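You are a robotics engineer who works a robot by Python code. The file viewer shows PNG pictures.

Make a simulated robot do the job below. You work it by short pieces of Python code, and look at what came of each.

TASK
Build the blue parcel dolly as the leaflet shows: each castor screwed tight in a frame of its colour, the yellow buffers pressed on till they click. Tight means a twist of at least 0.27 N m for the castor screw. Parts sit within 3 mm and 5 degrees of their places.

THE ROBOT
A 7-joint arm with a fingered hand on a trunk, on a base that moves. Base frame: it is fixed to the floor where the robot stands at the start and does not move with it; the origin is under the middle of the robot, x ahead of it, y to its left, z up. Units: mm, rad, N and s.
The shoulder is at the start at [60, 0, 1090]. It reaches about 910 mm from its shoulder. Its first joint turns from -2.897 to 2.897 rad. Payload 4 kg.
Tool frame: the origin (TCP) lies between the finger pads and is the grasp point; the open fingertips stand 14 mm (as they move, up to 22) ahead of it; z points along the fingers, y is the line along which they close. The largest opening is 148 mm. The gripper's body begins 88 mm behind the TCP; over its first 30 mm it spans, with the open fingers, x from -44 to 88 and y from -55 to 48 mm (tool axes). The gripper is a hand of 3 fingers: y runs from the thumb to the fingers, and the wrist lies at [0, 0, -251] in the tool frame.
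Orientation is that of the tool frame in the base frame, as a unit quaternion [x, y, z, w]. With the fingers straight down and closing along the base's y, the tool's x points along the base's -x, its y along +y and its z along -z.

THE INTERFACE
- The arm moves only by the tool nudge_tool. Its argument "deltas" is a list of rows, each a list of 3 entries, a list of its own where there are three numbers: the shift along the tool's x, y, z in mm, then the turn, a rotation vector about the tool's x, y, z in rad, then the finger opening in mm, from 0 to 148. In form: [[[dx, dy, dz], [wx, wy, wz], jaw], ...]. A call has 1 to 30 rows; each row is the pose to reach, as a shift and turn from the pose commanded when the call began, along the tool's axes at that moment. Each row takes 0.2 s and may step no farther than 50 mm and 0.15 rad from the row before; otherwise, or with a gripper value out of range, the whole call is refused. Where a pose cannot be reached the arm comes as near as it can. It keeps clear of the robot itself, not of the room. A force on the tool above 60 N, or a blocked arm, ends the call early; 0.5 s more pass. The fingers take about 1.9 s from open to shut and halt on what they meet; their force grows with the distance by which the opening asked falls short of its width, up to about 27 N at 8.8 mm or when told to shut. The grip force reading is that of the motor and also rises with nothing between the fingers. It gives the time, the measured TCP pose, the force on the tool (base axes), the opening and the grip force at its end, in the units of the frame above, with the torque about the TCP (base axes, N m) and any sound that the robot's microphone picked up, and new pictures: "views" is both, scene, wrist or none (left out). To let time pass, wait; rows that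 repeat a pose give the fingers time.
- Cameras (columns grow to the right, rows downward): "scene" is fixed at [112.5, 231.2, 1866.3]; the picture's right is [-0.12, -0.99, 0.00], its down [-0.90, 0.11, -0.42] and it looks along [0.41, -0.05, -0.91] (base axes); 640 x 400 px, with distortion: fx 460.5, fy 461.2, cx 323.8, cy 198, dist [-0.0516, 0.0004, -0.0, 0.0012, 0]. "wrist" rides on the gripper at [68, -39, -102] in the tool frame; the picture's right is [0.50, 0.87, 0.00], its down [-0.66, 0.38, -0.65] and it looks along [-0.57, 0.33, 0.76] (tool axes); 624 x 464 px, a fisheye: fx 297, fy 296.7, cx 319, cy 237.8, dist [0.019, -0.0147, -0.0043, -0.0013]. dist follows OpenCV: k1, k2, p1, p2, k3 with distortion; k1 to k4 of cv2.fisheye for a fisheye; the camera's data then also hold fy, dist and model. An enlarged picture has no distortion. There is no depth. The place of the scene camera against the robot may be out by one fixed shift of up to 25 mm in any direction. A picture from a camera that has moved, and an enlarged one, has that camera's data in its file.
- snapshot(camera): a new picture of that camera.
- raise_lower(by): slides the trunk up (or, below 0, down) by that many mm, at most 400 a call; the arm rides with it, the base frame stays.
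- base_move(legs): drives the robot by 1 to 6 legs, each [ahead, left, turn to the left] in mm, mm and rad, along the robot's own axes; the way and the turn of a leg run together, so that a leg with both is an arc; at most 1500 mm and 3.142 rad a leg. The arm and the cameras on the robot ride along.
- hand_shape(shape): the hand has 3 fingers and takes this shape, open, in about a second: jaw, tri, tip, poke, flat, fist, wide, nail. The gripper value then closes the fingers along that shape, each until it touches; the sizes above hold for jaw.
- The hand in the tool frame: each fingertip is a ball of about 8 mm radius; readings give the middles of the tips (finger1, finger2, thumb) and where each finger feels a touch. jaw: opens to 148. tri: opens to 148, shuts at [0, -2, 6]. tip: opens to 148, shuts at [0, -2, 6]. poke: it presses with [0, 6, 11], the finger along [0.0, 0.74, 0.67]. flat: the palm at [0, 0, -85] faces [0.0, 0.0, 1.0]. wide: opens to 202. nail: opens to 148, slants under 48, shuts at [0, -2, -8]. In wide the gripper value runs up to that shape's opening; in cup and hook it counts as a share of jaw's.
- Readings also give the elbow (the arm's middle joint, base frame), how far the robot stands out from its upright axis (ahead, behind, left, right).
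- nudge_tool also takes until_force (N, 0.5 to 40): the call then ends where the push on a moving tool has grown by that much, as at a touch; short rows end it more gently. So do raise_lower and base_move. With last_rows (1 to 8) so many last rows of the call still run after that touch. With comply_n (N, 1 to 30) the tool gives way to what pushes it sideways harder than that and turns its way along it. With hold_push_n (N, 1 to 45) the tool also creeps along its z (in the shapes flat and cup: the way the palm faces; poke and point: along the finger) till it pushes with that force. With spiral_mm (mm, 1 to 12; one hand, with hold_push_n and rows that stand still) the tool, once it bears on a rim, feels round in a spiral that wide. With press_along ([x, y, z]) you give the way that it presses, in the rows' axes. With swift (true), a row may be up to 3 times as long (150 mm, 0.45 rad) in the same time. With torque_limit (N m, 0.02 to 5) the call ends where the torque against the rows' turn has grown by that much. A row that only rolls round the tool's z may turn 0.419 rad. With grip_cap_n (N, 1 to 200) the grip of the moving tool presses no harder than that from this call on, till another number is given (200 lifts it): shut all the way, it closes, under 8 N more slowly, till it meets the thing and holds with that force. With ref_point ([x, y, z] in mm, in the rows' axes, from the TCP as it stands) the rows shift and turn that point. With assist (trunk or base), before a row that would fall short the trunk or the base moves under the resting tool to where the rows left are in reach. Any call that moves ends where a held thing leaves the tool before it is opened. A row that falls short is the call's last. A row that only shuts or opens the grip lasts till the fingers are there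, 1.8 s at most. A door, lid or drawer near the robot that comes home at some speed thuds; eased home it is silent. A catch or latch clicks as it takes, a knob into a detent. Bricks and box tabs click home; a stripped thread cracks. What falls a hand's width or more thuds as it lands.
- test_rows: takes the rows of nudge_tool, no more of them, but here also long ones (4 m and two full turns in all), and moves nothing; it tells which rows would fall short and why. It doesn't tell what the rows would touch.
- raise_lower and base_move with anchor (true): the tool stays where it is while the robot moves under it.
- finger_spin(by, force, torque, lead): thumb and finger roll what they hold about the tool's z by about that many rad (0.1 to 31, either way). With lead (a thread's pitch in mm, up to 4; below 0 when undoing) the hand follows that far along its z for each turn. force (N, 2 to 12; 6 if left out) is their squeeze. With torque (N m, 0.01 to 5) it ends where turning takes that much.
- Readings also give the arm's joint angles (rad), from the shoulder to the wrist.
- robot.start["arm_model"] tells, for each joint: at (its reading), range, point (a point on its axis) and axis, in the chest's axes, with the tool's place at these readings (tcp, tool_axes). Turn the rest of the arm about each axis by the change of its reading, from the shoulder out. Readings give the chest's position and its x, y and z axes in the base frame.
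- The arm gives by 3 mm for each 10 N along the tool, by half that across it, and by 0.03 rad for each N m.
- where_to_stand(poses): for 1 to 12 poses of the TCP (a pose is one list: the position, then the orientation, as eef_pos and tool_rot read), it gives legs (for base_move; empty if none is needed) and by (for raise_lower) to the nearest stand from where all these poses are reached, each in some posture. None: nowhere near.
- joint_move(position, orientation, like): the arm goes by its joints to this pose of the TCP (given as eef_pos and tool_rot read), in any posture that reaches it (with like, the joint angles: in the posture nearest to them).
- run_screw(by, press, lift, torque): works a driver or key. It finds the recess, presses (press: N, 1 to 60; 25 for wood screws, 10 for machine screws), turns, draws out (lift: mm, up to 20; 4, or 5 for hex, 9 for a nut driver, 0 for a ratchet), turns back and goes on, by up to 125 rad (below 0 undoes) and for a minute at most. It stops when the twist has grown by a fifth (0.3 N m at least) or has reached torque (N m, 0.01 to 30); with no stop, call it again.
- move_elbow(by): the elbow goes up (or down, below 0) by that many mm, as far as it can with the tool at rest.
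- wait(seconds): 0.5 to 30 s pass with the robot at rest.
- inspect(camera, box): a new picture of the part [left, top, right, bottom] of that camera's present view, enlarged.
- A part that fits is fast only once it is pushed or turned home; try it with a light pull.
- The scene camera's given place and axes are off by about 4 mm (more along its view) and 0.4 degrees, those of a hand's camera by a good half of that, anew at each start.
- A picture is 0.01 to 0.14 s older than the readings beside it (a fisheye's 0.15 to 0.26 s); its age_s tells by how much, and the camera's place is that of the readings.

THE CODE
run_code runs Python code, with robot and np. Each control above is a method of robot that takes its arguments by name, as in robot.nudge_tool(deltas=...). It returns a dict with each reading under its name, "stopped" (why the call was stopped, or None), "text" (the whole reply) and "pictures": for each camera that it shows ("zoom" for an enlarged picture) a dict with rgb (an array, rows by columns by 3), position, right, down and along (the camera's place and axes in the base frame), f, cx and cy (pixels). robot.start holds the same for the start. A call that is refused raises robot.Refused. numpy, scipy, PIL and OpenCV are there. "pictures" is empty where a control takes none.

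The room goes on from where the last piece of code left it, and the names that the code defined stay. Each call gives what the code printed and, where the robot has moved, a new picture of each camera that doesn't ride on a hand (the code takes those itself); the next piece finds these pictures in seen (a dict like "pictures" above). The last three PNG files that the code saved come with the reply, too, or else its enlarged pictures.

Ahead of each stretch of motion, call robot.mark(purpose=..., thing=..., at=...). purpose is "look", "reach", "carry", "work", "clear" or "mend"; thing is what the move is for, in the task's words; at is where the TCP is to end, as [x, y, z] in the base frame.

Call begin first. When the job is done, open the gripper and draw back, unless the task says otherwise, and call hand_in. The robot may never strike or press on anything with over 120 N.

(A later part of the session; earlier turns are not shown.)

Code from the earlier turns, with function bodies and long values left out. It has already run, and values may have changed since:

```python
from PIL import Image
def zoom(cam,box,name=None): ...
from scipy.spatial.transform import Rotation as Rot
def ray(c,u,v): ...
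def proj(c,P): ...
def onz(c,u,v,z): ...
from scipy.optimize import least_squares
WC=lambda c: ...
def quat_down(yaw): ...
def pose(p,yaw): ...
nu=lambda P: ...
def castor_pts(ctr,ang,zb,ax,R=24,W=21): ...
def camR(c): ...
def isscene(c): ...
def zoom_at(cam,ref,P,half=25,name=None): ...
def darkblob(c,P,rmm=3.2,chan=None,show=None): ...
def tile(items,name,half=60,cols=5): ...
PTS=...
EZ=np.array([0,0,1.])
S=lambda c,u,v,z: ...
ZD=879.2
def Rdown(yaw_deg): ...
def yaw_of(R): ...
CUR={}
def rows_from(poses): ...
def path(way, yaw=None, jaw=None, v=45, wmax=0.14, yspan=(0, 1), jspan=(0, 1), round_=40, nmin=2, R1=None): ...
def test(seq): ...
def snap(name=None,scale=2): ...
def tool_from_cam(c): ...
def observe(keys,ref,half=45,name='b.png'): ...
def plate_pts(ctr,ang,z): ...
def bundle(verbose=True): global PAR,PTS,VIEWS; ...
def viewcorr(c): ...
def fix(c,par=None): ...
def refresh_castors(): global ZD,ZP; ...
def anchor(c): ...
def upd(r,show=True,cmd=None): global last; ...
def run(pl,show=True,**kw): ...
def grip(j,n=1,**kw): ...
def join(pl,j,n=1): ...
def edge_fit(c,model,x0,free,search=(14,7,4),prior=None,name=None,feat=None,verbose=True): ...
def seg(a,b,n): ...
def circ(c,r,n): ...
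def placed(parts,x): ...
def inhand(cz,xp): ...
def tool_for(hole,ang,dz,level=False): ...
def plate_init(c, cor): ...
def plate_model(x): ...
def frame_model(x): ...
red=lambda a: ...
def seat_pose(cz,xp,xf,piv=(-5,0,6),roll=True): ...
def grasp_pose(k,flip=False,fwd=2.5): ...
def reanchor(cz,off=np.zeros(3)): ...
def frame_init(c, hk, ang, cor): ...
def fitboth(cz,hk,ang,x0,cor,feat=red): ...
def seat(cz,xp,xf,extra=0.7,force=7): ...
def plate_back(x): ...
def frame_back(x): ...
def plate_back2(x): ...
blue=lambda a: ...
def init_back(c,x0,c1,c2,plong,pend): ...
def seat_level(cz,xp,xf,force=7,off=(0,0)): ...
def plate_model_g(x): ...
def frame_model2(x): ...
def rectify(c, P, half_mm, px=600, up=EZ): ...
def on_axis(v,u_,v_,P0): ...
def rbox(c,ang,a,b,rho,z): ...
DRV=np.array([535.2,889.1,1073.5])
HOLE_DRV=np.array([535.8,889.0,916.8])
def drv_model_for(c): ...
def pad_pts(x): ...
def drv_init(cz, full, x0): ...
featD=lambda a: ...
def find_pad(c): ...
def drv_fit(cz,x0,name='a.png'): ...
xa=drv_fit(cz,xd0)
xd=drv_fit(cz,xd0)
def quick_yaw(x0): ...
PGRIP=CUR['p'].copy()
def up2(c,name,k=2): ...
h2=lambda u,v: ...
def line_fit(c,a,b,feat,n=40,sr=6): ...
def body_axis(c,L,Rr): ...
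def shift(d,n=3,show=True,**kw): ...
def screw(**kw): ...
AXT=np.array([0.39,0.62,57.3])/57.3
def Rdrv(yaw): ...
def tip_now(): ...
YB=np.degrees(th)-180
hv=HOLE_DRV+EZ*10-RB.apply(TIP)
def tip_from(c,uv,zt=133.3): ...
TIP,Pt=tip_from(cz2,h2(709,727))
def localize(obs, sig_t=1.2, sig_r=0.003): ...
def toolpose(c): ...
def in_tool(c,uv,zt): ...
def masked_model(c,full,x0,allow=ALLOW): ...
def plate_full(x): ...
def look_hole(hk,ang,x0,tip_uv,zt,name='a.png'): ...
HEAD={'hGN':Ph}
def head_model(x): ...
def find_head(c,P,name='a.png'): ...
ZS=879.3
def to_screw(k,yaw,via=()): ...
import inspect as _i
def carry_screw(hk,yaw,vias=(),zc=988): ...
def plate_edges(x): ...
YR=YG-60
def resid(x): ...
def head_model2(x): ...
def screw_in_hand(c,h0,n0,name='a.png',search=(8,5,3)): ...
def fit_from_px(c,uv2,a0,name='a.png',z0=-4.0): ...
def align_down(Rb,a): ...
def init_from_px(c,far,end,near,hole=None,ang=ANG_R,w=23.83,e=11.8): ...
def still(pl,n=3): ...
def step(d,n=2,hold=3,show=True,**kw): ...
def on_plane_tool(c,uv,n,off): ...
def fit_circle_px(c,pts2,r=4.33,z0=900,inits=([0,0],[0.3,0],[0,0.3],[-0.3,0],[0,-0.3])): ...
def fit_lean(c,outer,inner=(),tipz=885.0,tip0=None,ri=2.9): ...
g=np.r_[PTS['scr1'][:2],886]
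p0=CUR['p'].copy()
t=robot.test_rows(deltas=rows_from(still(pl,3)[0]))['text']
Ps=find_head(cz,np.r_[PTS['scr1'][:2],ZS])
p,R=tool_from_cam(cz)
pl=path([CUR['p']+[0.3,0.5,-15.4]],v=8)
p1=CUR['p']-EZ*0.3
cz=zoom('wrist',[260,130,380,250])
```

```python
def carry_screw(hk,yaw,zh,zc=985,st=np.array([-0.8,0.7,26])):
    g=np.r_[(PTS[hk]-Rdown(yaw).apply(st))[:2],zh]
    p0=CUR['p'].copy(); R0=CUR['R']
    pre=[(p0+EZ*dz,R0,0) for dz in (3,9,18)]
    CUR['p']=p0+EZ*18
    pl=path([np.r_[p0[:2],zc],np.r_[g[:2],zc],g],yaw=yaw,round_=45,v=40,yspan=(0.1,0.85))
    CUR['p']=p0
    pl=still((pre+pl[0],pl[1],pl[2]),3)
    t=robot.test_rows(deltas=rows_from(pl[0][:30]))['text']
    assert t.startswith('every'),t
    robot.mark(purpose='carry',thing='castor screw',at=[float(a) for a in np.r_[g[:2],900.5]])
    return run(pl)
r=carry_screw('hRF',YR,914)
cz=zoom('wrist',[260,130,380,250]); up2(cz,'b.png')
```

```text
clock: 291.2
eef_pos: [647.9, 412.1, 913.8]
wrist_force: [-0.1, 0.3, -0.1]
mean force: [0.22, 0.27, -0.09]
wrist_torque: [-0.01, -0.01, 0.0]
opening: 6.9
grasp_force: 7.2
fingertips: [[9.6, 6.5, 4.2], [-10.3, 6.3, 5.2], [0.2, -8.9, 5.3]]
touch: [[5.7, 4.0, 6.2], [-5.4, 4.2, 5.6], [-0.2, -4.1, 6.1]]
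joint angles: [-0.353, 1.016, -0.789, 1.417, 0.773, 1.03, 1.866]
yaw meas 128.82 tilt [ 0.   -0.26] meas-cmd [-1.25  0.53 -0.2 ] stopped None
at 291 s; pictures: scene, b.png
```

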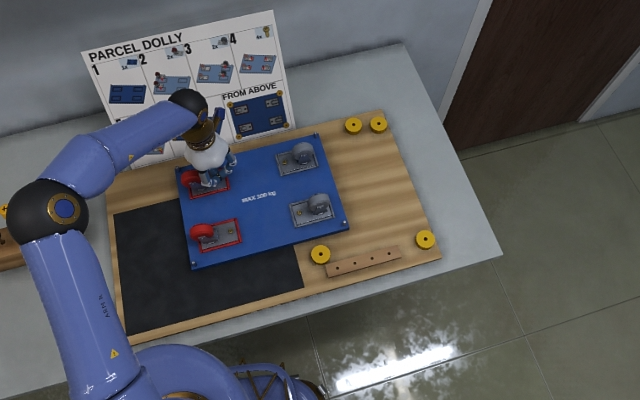

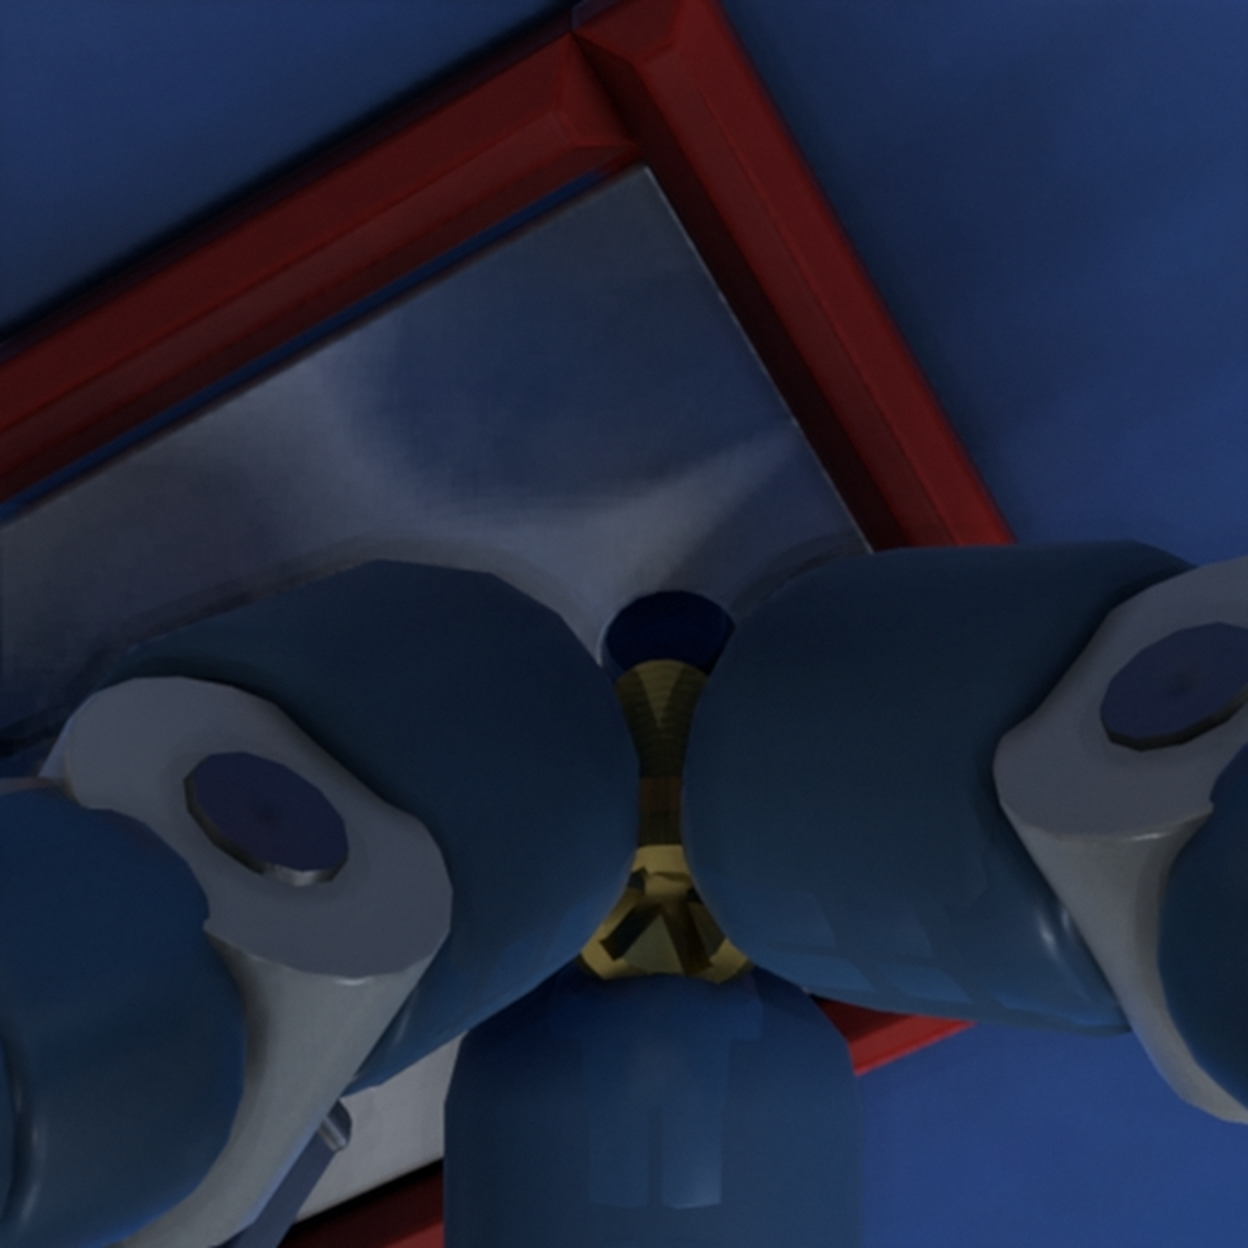

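```python
p0=CUR['p'].copy()
pl=path([p0+[-0.1,-0.35,-3],np.r_[p0[:2]+[-0.1,-0.35],900.6]],v=4,round_=1)
r=run(still(pl,2),until_force=2.5)
cz=zoom('wrist',[260,130,380,250]); up2(cz,'b.png')
```

```text
clock: 292.9
eef_pos: [649.2, 412.4, 900.1]
wrist_force: [-0.1, 0.2, 0.4]
mean force: [-0.03, -0.06, -0.1]
wrist_torque: [-0.03, 0.0, 0.01]
opening: 6.9
grasp_force: 6.7
fingertips: [[9.6, 6.5, 4.2], [-10.3, 6.3, 5.2], [0.2, -8.9, 5.3]]
touch: [[4.1, 4.2, 5.6], [-4.6, 2.1, 5.7], [0.8, -4.5, 5.7]]
joint angles: [-0.344, 1.035, -0.775, 1.419, 0.784, 1.007, 1.857]
yaw meas 128.82 tilt [ 0.   -0.26] meas-cmd [ 0.15  1.18 -0.5 ] stopped None
at 293 s; pictures: scene, b.png
```

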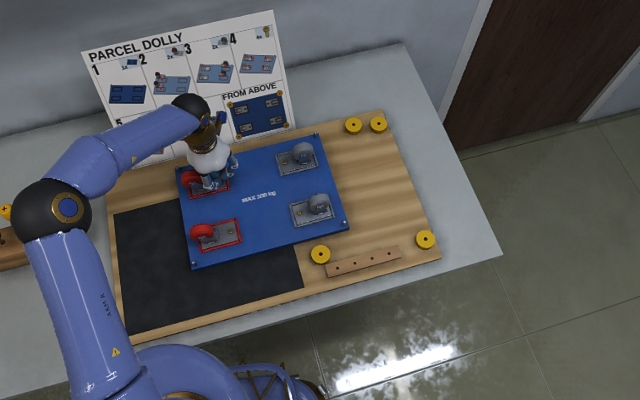

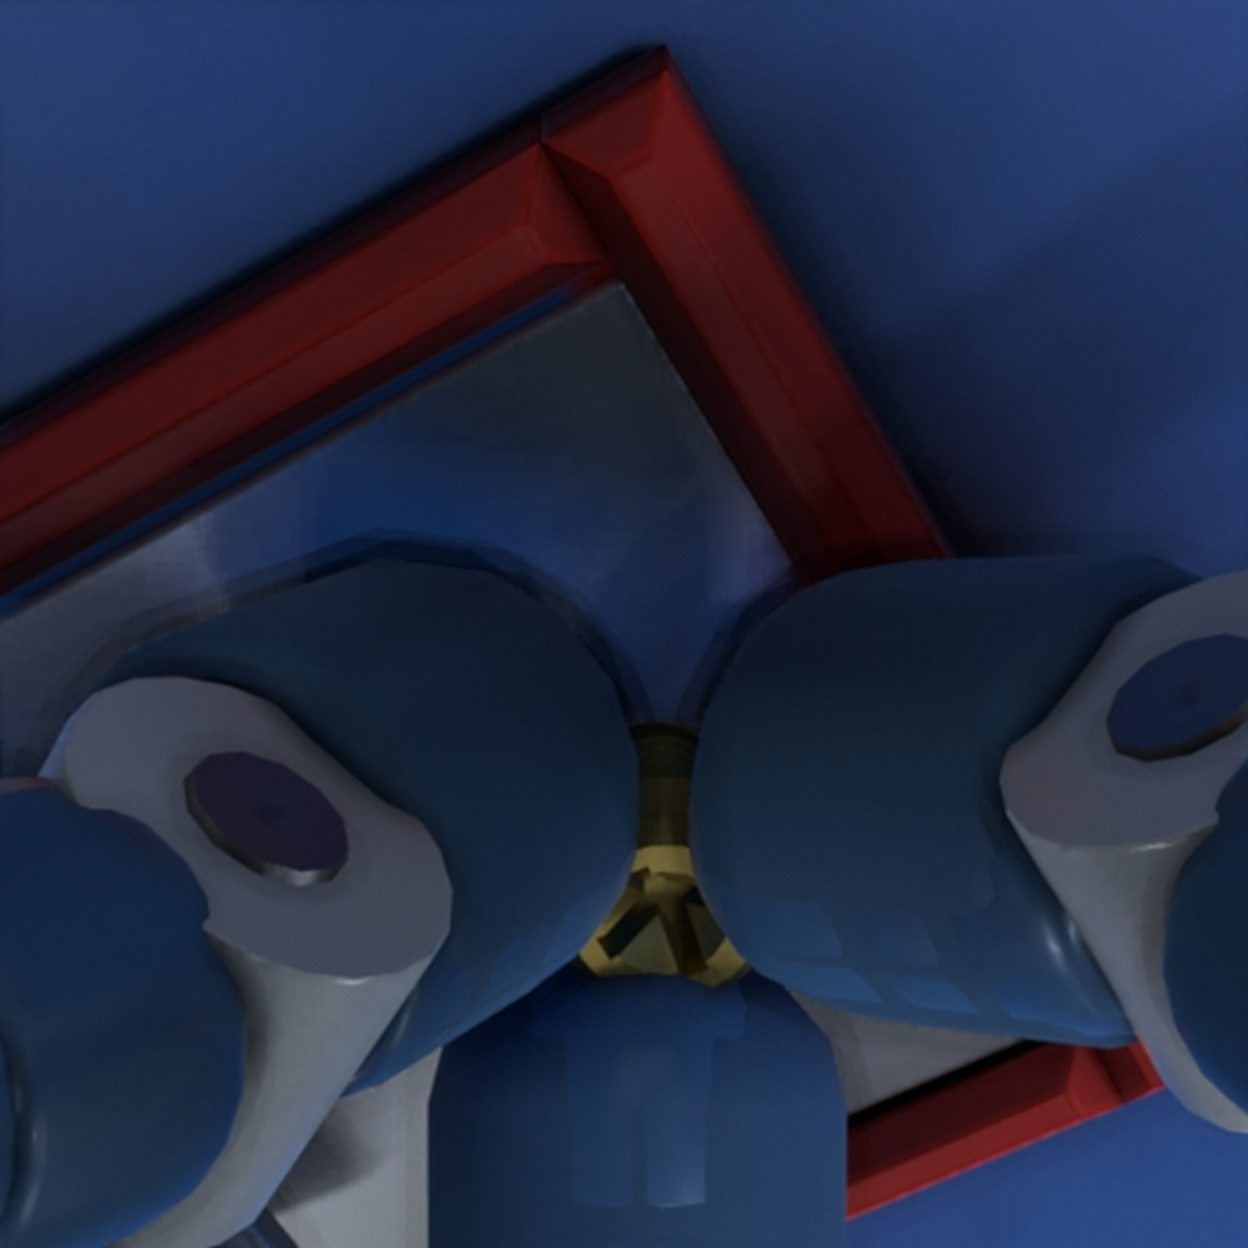

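```python
p0=CUR['p'].copy()
robot.mark(purpose='clear',thing='castor screw',at=[float(a) for a in p0+EZ*20])
Rc=CUR['R']
r=run(([(p0,Rc,15),(p0,Rc,20),(p0+EZ*3,Rc,20),(p0+EZ*11,Rc,20),(p0+EZ*19,Rc,20),(p0+EZ*20,Rc,20),(p0+EZ*20,Rc,20)],CUR['yaw'],20))
czRF=zoom('wrist',[260,130,380,250]); up2(czRF,'b.png')
sl=zoom('scene',[190,10,300,80],'a.png')
sd_=zoom('scene',[0,170,100,280],'c.png')
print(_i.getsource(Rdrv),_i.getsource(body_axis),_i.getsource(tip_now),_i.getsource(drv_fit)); print(TIP,DRV,HOLE_DRV,AXT)
```

```text
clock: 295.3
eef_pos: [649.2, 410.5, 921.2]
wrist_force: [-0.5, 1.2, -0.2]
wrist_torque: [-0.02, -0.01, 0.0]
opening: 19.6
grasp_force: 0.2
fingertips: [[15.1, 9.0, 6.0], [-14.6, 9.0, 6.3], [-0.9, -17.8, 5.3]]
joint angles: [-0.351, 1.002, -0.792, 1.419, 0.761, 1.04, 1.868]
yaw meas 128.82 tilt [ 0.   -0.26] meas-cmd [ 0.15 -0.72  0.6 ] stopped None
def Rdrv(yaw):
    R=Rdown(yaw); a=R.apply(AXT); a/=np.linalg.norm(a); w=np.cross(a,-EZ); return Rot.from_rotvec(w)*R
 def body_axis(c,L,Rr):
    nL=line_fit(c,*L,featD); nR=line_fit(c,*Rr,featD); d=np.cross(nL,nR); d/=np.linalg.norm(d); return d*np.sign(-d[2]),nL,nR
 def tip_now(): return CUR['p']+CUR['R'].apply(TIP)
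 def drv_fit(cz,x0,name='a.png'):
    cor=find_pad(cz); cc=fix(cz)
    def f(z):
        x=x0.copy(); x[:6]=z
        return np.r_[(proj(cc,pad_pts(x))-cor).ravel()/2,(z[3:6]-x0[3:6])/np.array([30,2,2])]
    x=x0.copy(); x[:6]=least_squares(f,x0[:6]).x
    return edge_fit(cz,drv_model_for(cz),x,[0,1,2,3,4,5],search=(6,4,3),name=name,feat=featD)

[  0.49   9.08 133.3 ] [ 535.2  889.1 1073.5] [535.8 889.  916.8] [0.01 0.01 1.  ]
at 295 s; pictures: scene, b.png, a.png, c.png
```

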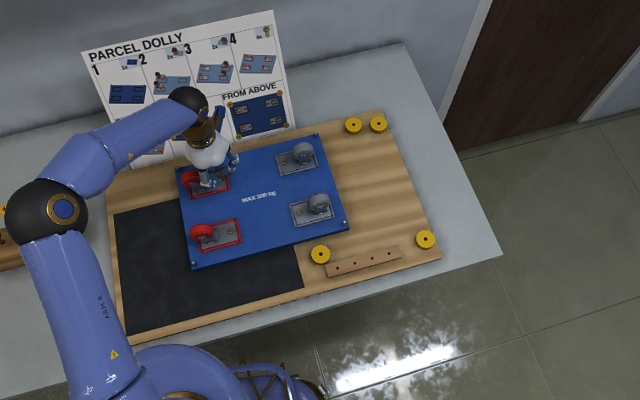

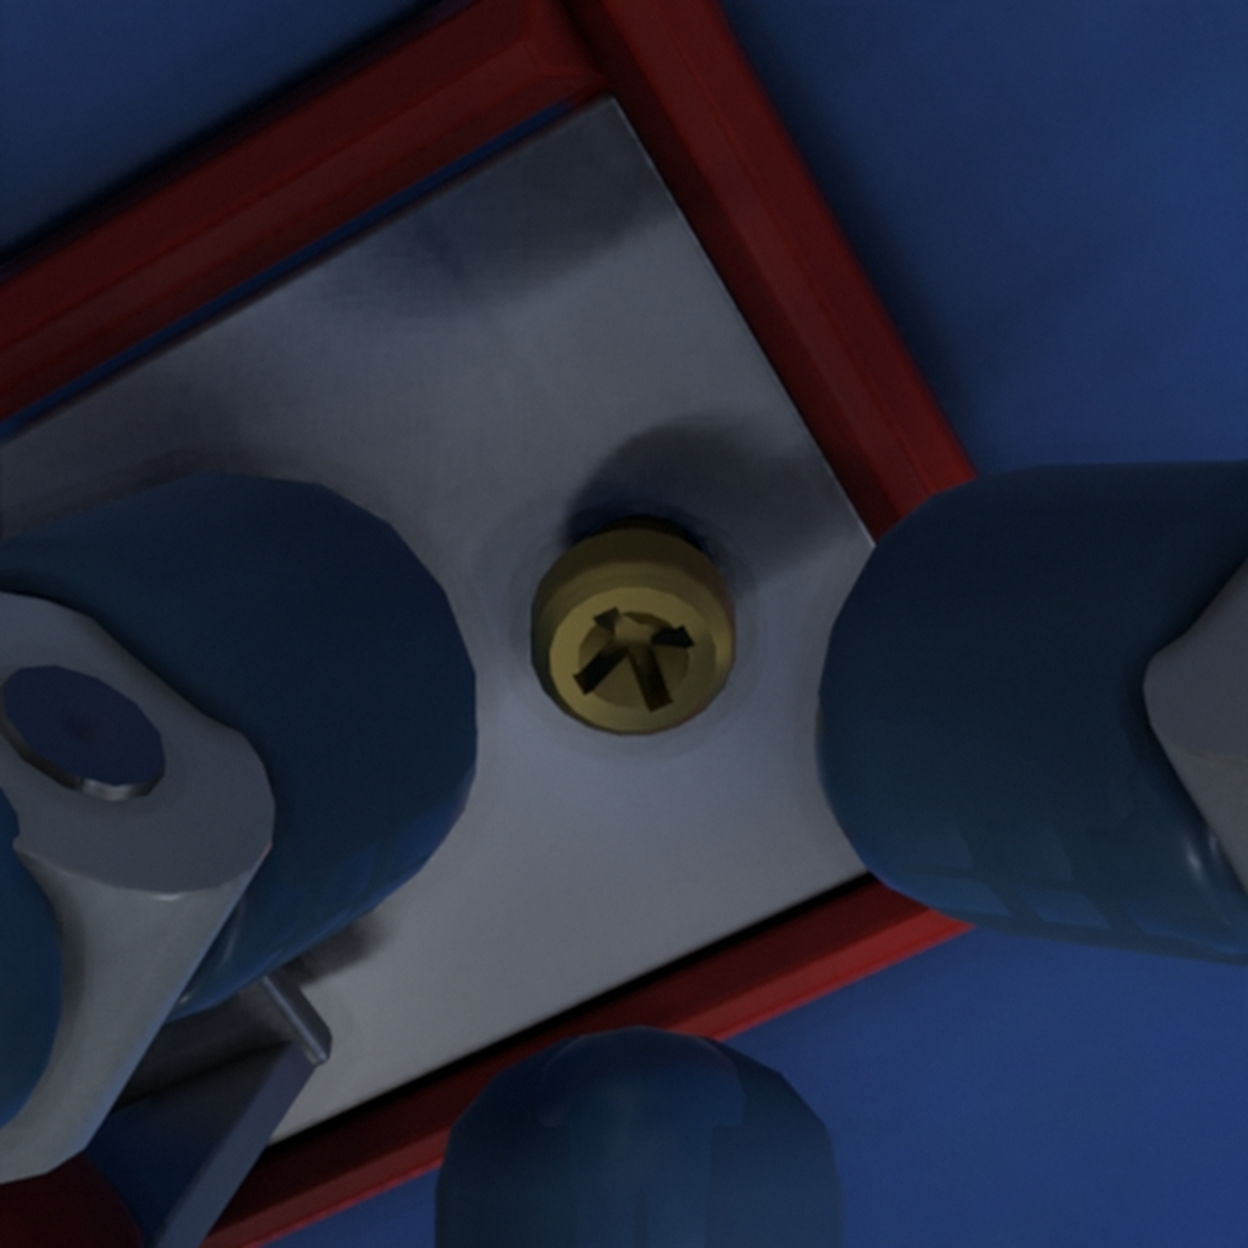

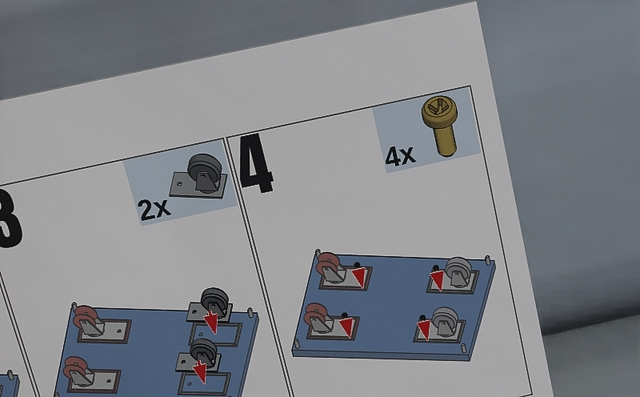

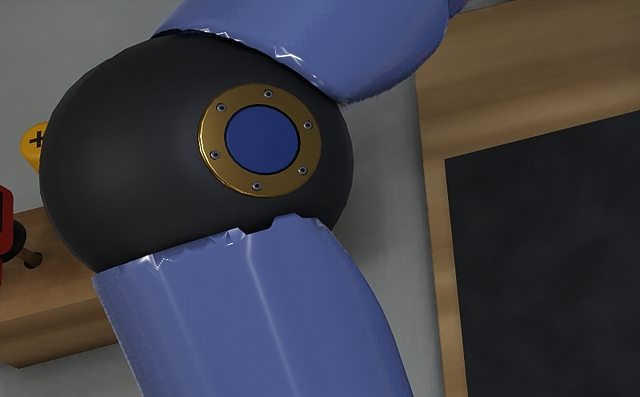

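```python
print(PGRIP,hv if 'hv' in globals() else None)
GD=np.r_[(HOLE_DRV-Rdown(YB).apply([0.5,5.0,0]))[:2],988]
robot.mark(purpose='reach',thing='power driver',at=[float(a) for a in GD])
p0=CUR['p'].copy(); hv=np.r_[GD[:2],1112]
pl=path([np.r_[p0[:2],1010],np.array([590,660,1112.]),hv],yaw=YB,jaw=148,round_=70,v=48,yspan=(0.15,0.9),jspan=(0.25,1.0))
t=robot.test_rows(deltas=rows_from(pl[0]))['text']; print(len(pl[0]),t); assert t.startswith('every')
r=run(pl,grip_cap_n=200)
r=robot.hand_shape(shape='jaw'); print(r['text'][:400]); CUR['jaw']=148
wv=snap('b.png')
```

```text
[535.45 888.6  987.4 ] [ 535.26  894.44 1060.17]
16 every row is in reach
fingertips at the last pose, as now bent (base frame): [[550.0, 888.0, 1104.0], [520.0, 884.0, 1104.0], [531.0, 913.0, 1104.0]]
clock: 299.0
eef_pos: [534.7, 892.7, 1111.7]
wrist_force: [0.0, 0.0, 0.1]
wrist_torque: [-0.01, 0.01, 0.01]
opening: 112.4
grasp_force: 0.1
fingertips: [[58.0, 33.1, 7.2], [-57.5, 33.6, 5.9], [-0.1, -66.6, 6.2]]
joint angles: [-1.028, 0.895, -0.663, 0.827, 0.497, 1.543, 1.977]
yaw meas -171.28 tilt [ 0.14 -0.33] meas-cmd [ 0.16 -1.16 -0.3 ] stopped None
clock: 300.1
eef_pos: [534.8, 892.9, 1111.4]
tool_rot: [0.997, 0.076, 0.001, 0.002]
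wrist_force: [0.1, 0.0, 0.9]
wrist_torque: [0.0, 0.02, 0.01]
opening: 147.3
grasp_force: 0.0
shape: jaw
fingertips: [[71.6, 40.3, 5.8], [-71.1, 40.6, 6.2], [0.9, -82.0, 5.8]]
joint angles: [-1.028, 0.895, -0.663, 0.827, 0.499, 1.541, 1.977]
elbow: [268.6, 708.5, 1338.3]
trunk travel left (down, up): [-588.0, 2.0]
r
at 300 s; pictures: scene, b.png
```

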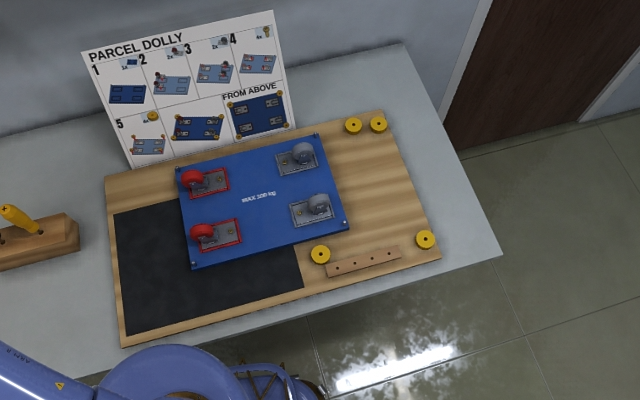

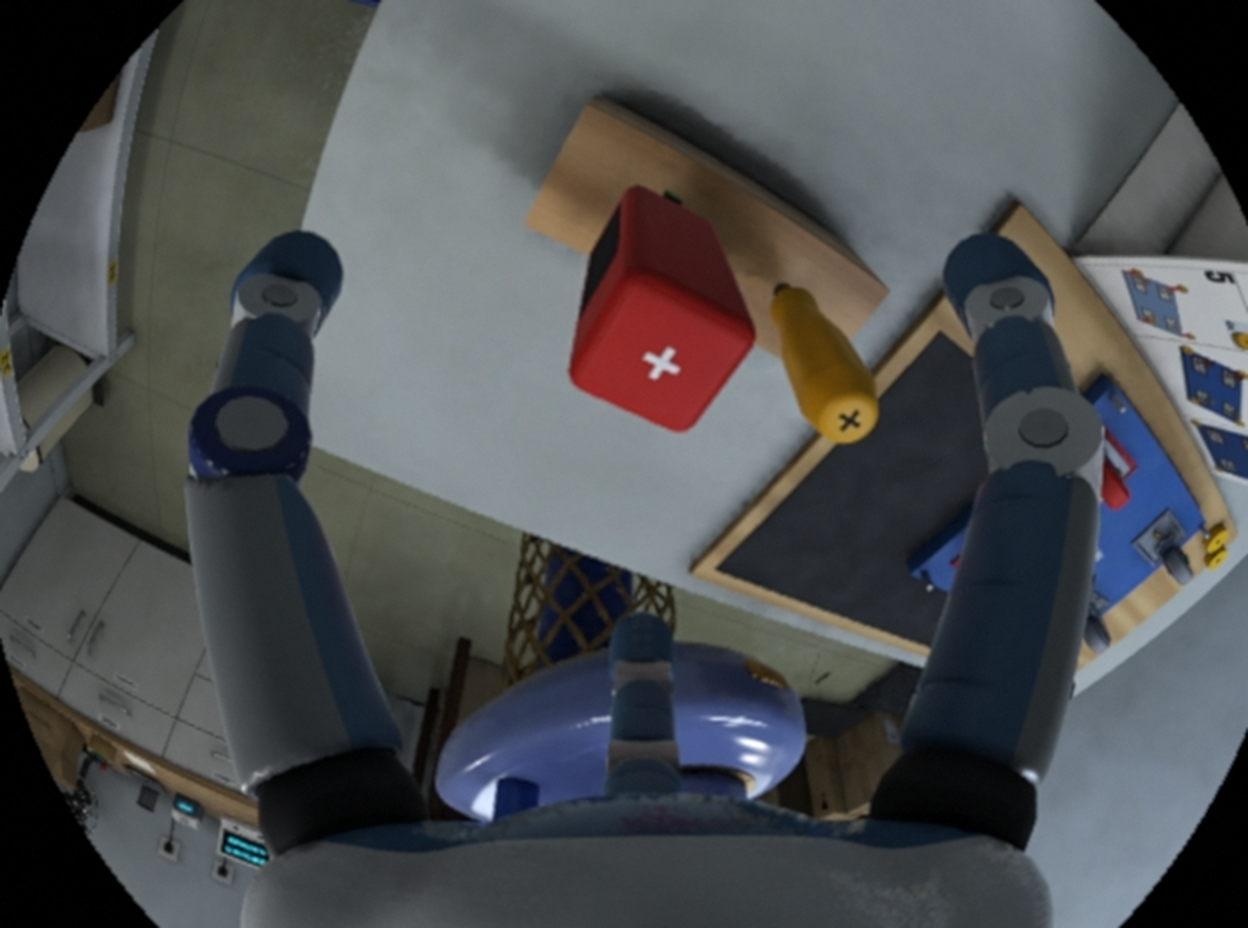

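```python
sc0=robot.snapshot(camera='scene')['pictures']['scene']
PINS={'NR':np.array([500.5,136.5,899]),'FR':np.array([740,174.5,899]),'NL':np.array([446.5,471,899]),'FL':np.array([686.5,509.5,899])}
SZ={}
for k in ['hRN','hRF','hGN','hGF']: SZ[k]=zoom_at('scene',sc0,np.r_[PTS[k][:2],890],half=12)
for k in PINS: SZ[k]=zoom_at('scene',sc0,PINS[k]-EZ*6,half=12)
def tile4(cs,name):
    W=Image.new('RGB',(1280,800))
    for i,c in enumerate(cs): W.paste(Image.fromarray(c['rgb']),((i%2)*640,(i//2)*400))
    W.save(name)
tile4([SZ[k] for k in ['hRF','hGF','hRN','hGN']],'a.png'); tile4([SZ[k] for k in ['FL','FR','NL','NR']],'b.png')
cz=zoom('wrist',[270,80,390,230]); up2(cz,'c.png')
print(onz(fix(wv),*h2(660,362),1073.5),tool_from_cam(wv)[0])
```

```text
[ 536.66  889.53 1073.5 ] [ 534.01  893.14 1112.57]
at 300 s; pictures: a.png, b.png, c.png
```

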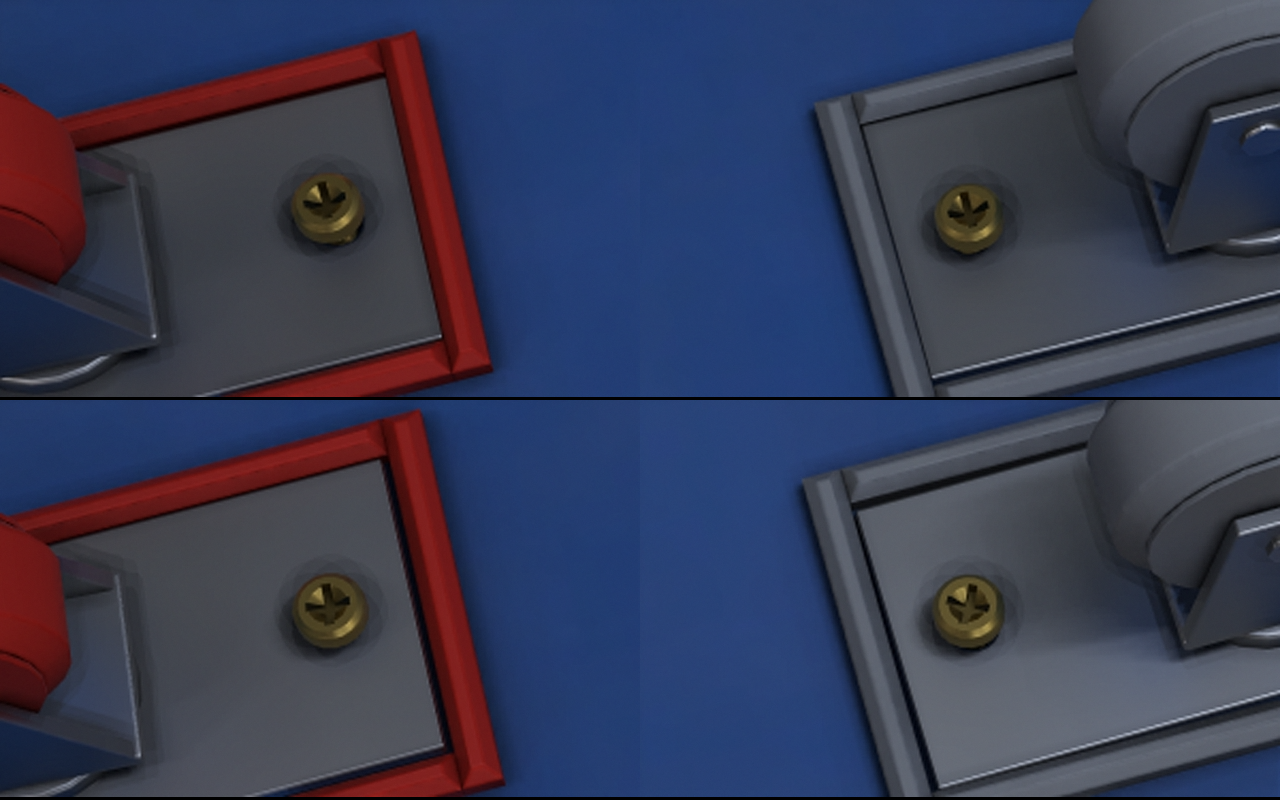

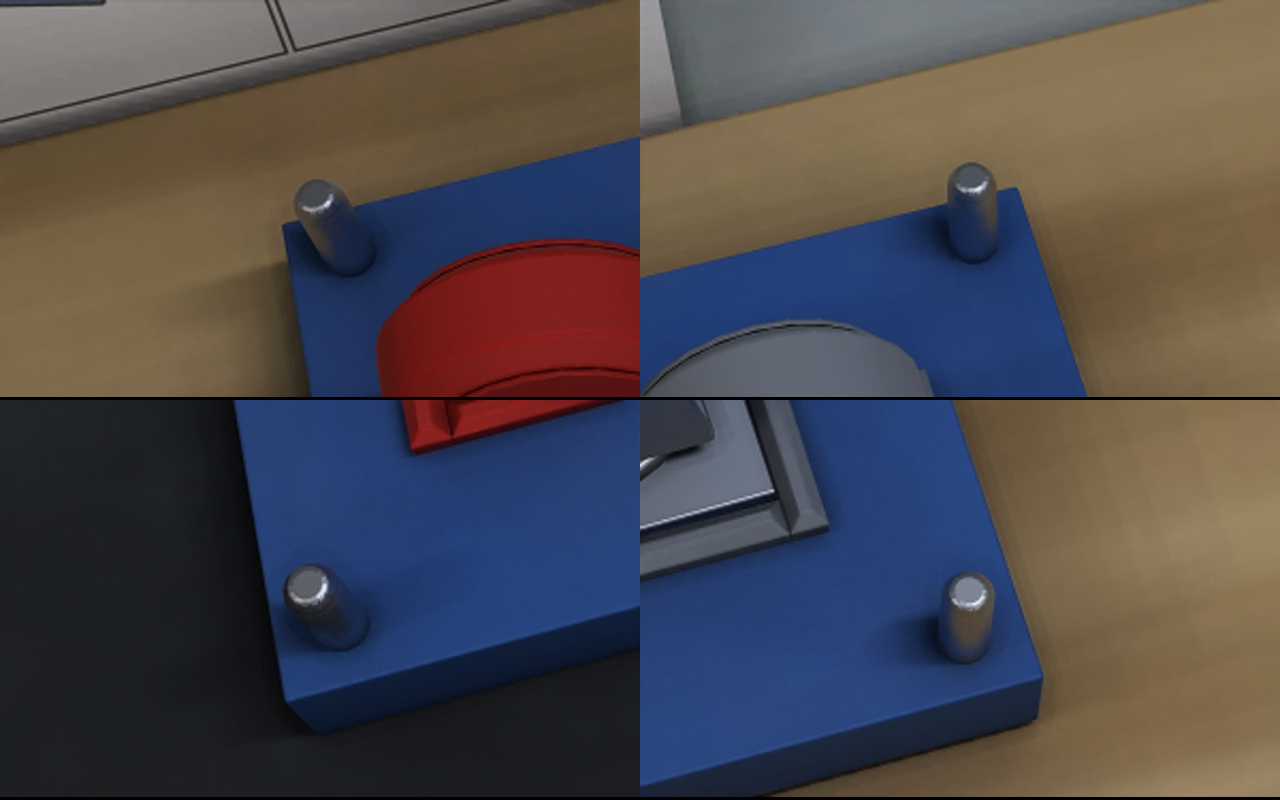

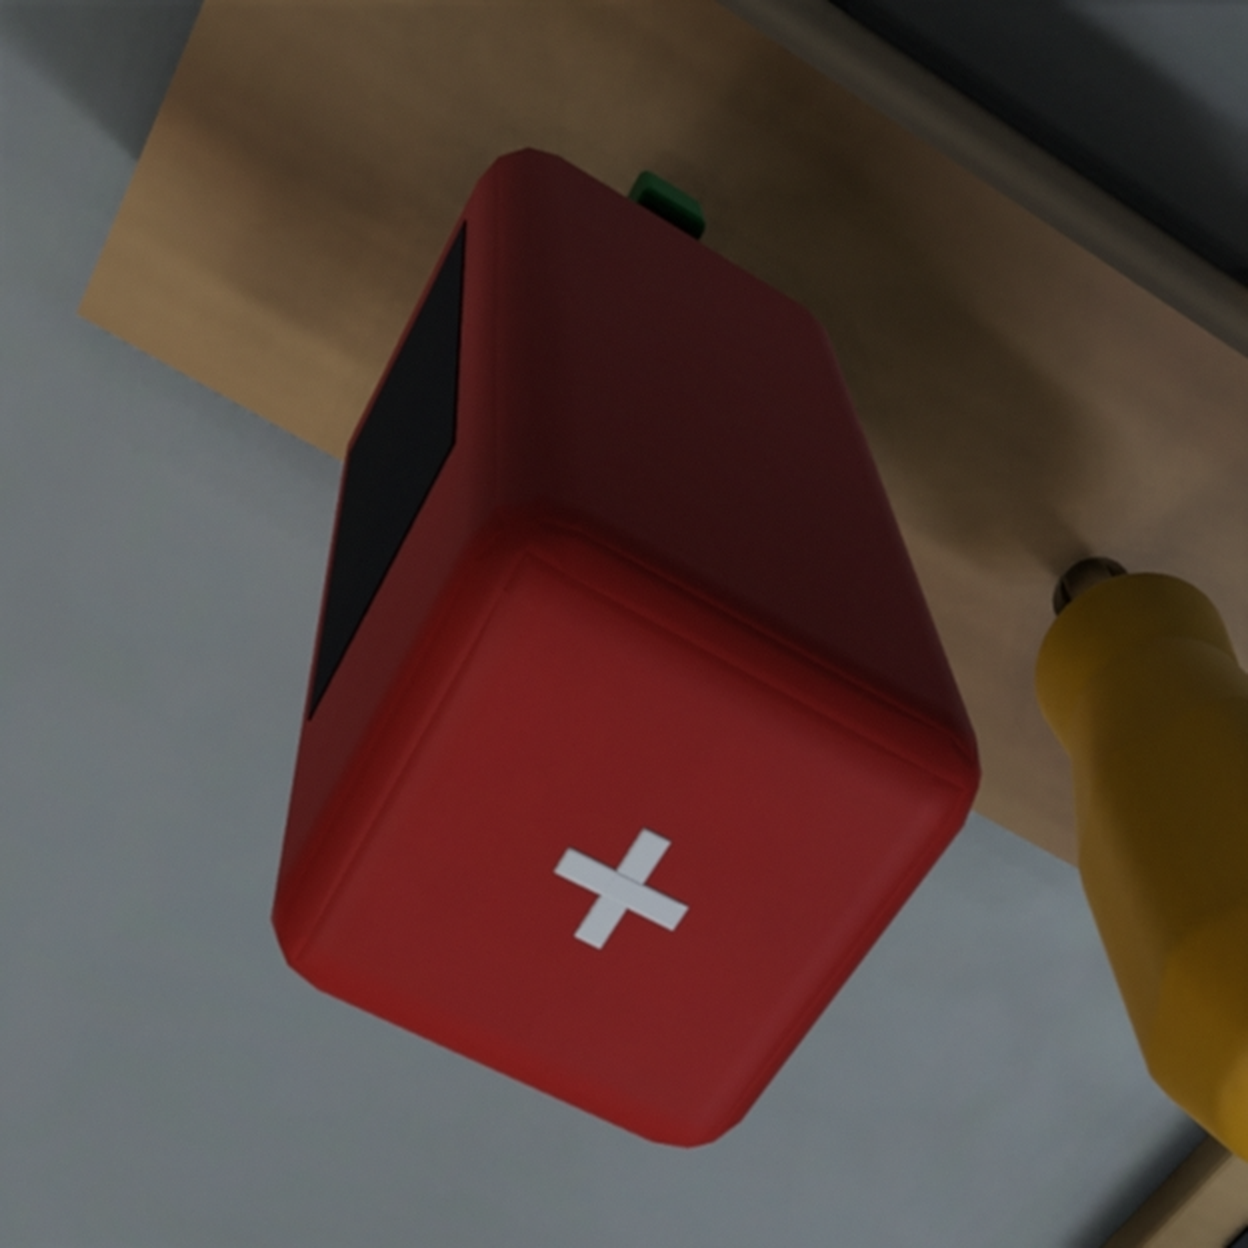

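```python
cc=fix(cz); A_,B_,C_=[onz(cc,*h2(*q),1073.5) for q in [(528,553),(965,790),(295,960)]]
print(np.degrees(np.arctan2(*(B_-A_)[1::-1])),np.degrees(np.arctan2(*(A_-C_)[1::-1])),(B_+C_)/2,onz(cc,*h2(622,888),1073.5))
for k,q in {'hRF':(324,199),'hGF':(968-640,207),'hRN':(327,604-400),'hGN':(968-640,604-400)}.items():
    o,d=ray(fix(SZ[k]),*q); t=np.linalg.lstsq(d[:2,None],(PTS[k]-o)[:2],rcond=None)[0][0]; print(k,o+t*d,onz(fix(SZ[k]),*q,893)); HEAD[k]=onz(fix(SZ[k]),*q,893)
for k,q,b in [('FL',(314,194),(353,256)),('FR',(972-640,179),(973-640,243)),('NL',(307,583-400),(343,625-400)),('NR',(968-640,590-400),(964-640,640-400))]:
    B0=onz(fix(SZ[k]),*b,ZD); o,d=ray(fix(SZ[k]),*q); t=np.linalg.lstsq(d[:2,None],(B0-o)[:2],rcond=None)[0][0]; print(k,B0,o+t*d,nu(B0)); PINS[k]=o+t*d
GD=np.r_[CUR['p'][:2]+[1.6,0.3],989.3]
pl=path([np.r_[GD[:2],1085],GD],jaw=74,v=22,round_=10,jspan=(0,0.5))
r=run(pl,until_force=5)
wv=snap('b.png')
```

```text
-80.13376924857387 9.406309381001918 [ 537.31  889.18 1073.5 ] [ 536.71  888.53 1073.5 ]
hRF [648.07 411.85 891.26] [647.12 411.52 893.  ]
hGF [673.17 255.72 891.47] [672.29 255.67 893.  ]
hRN [513.73 390.51 890.68] [512.79 390.12 893.  ]
hGN [538.73 234.3  890.52] [537.66 234.28 893.  ]
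FL [686.04 509.9  879.65] [685.95 510.08 900.22] [756.39 398.15 879.65]
FR [740.06 174.2  879.65] [740.05 174.05 898.78] [758.06  58.14 879.65]
NL [446.95 471.94 879.65] [447.01 471.86 900.04] [514.31 397.47 879.65]
NR [500.58 135.92 879.65] [500.63 136.14 899.62] [515.54  57.2  879.65]
clock: 305.4
eef_pos: [535.4, 896.3, 987.6]
wrist_force: [-0.6, 0.1, 1.3]
wrist_torque: [-0.03, 0.01, 0.02]
opening: 74.7
grasp_force: 0.2
fingertips: [[38.3, 23.8, 4.9], [-38.6, 23.1, 5.5], [-0.4, -45.1, 6.4]]
joint angles: [-1.075, 0.99, -0.641, 1.063, 0.552, 1.248, 1.911]
yaw meas -171.28 tilt [ 0.13 -0.22] meas-cmd [-0.74  2.14 -1.7 ] stopped None
at 305 s; pictures: scene, b.png
```

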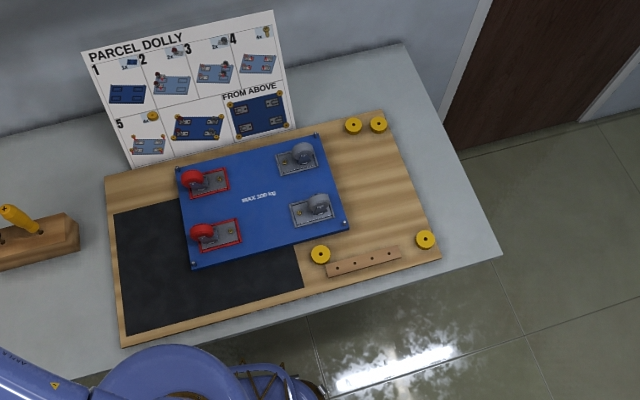

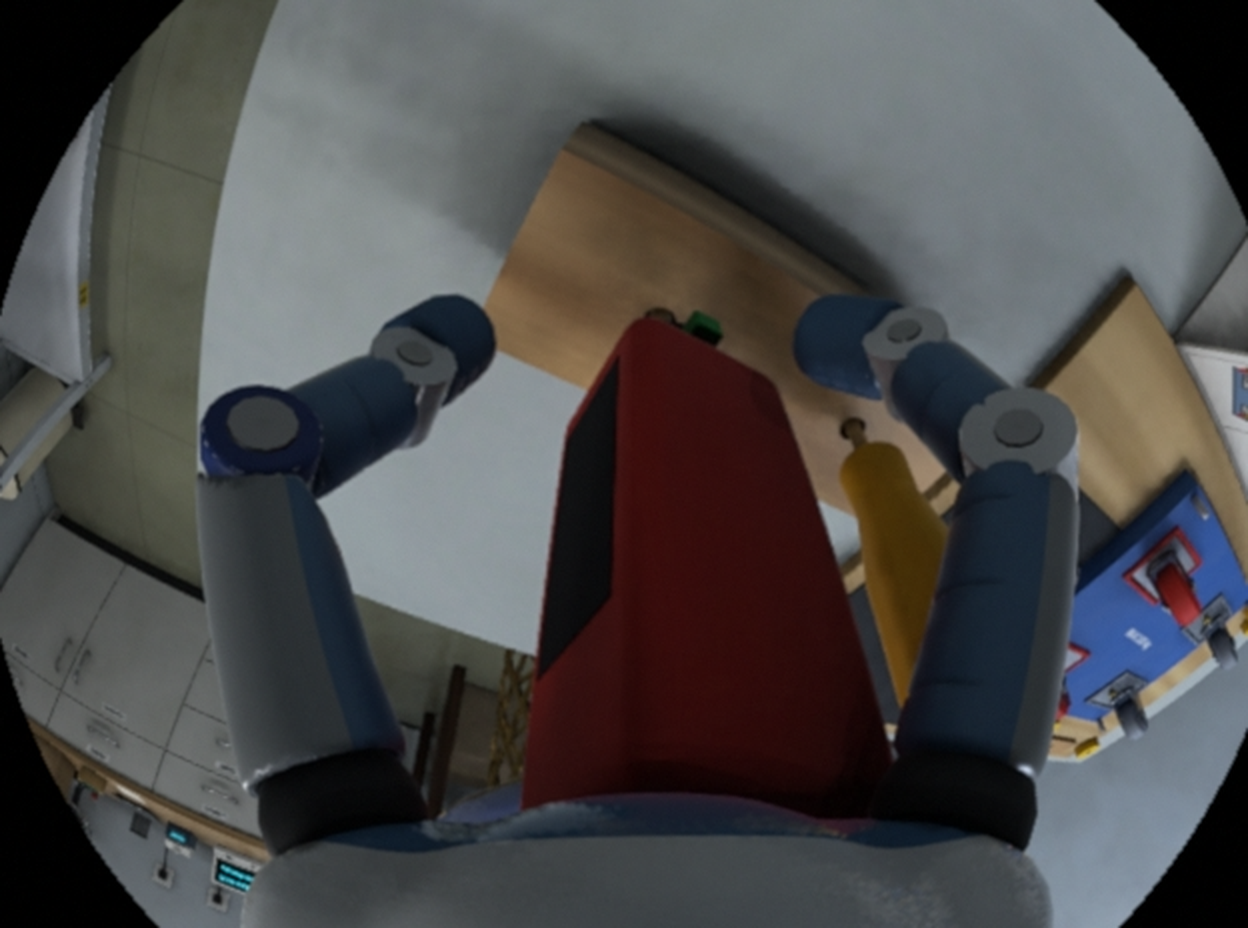

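```python
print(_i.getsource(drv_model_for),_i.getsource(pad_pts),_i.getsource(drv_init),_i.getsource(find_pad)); print(xd,xa)
cz=zoom('wrist',[250,140,450,400]); up2(cz,'b.png')
```

```text
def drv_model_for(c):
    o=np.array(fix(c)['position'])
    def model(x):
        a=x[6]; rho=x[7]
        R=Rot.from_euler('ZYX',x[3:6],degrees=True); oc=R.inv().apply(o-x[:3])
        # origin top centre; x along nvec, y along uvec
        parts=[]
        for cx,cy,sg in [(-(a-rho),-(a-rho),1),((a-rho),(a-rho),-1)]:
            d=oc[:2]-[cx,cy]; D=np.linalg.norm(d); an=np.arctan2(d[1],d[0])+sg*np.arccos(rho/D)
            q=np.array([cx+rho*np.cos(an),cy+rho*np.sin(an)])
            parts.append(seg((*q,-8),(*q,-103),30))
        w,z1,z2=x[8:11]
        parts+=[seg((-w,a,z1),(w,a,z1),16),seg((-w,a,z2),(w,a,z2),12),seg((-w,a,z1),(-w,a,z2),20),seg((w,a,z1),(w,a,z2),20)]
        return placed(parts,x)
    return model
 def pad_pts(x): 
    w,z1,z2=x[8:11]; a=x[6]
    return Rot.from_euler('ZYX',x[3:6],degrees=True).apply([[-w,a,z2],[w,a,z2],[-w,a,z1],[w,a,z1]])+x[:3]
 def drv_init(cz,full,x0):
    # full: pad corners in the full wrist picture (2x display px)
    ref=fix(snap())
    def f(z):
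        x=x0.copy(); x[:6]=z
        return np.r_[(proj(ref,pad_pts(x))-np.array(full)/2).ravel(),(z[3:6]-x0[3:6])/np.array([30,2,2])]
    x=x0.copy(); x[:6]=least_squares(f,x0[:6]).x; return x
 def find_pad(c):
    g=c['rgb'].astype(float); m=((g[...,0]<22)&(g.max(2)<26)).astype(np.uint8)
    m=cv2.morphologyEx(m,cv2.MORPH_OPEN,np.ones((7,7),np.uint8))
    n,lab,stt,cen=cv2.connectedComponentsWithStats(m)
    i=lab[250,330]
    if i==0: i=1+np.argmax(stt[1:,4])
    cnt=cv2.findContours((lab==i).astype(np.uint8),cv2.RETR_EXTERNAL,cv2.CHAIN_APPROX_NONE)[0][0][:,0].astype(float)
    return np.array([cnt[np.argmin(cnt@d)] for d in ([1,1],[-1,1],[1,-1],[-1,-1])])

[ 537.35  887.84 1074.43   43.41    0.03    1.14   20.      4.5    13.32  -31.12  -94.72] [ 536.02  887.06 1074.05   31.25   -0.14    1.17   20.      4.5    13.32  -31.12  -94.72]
at 305 s; pictures: b.png
```

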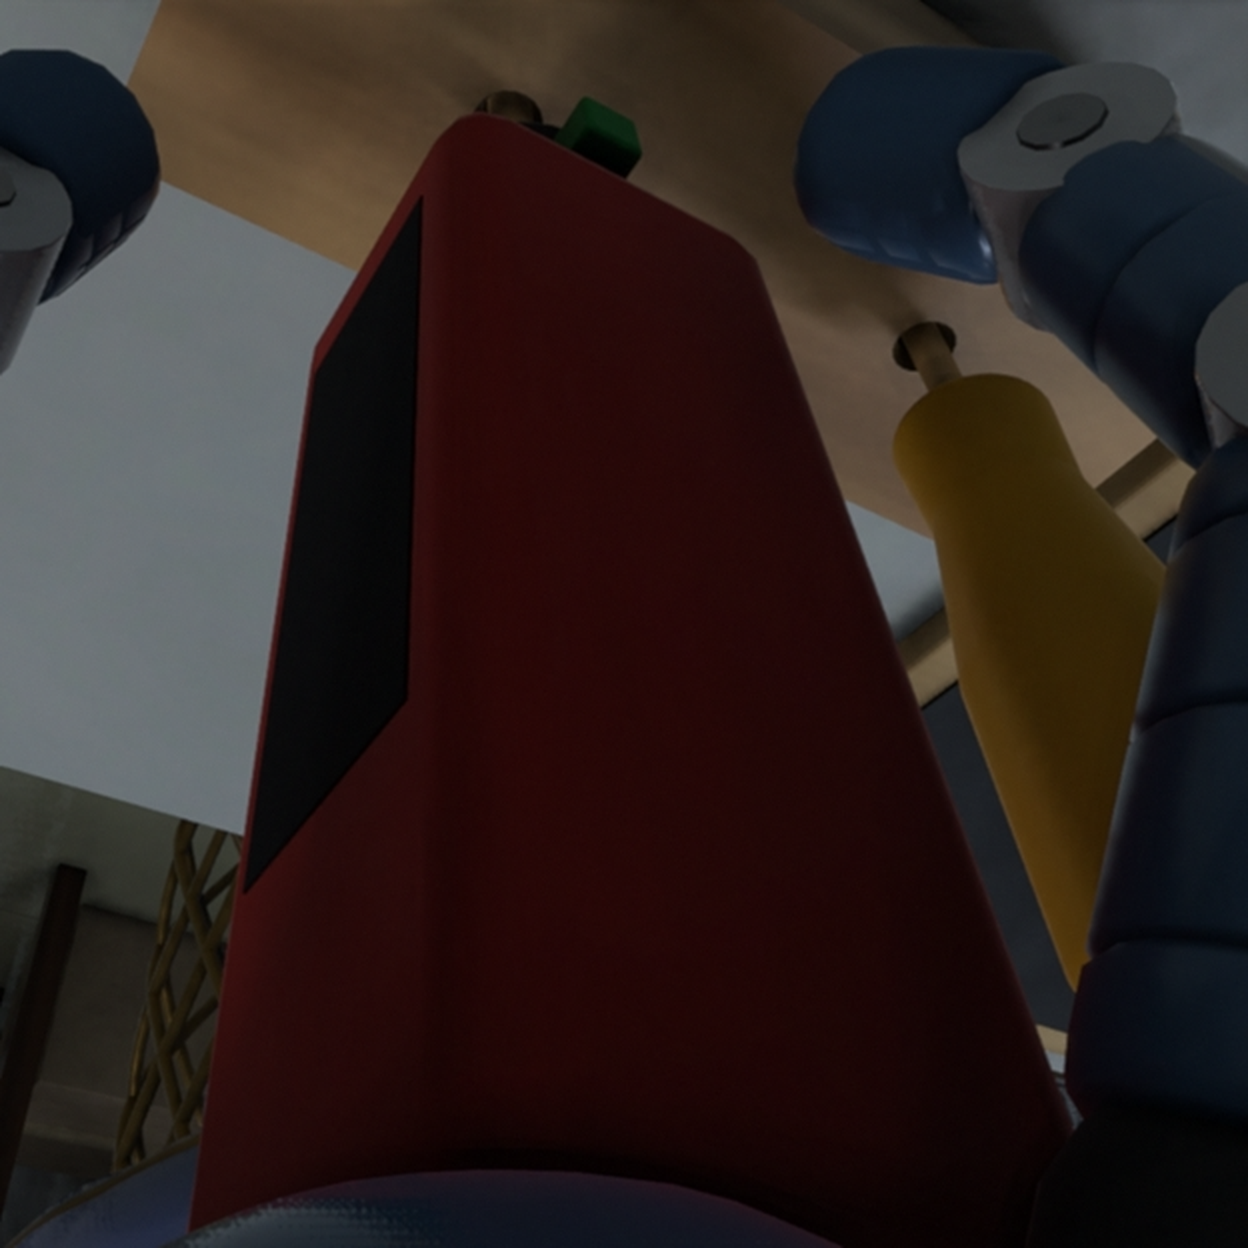

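```python
def drv_pose(c,cor2,x0,name='a.png'):
    cc=fix(c); cor=np.array([h2(*q) for q in cor2])
    def f(z):
        x=x0.copy(); x[:6]=z
        return np.r_[(proj(cc,pad_pts(x))-cor).ravel()/2,(z[3:6]-x0[3:6])/np.array([30,2,2])]
    x=x0.copy(); x[:6]=least_squares(f,x0[:6]).x
    return edge_fit(c,drv_model_for(c),x,[0,1,2,3,4,5],search=(6,4,3),name=name,feat=featD)
x0=xd.copy(); x0[3]=9
xD=drv_pose(cz,[(316,370),(423,196),(245,895),(407,700)],x0)
p,R=tool_from_cam(cz); RD=Rot.from_euler('ZYX',xD[3:6],degrees=True); mid=xD[:3]+RD.apply([0,0,-91])
print('top tool',R.inv().apply(xD[:3]-p),'mid tool',R.inv().apply(mid-p),p)
```

```text
fit n 68 of 128 med err px 0.25 [ 537.06  887.6  1071.6    10.3    -0.1     0.45   20.      4.5    13.32  -31.12  -94.72]
top tool [ -0.49   7.55 -84.03] mid tool [-0.3   6.57  6.97] [536.4  894.89 987.56]
at 305 s; pictures: a.png
```

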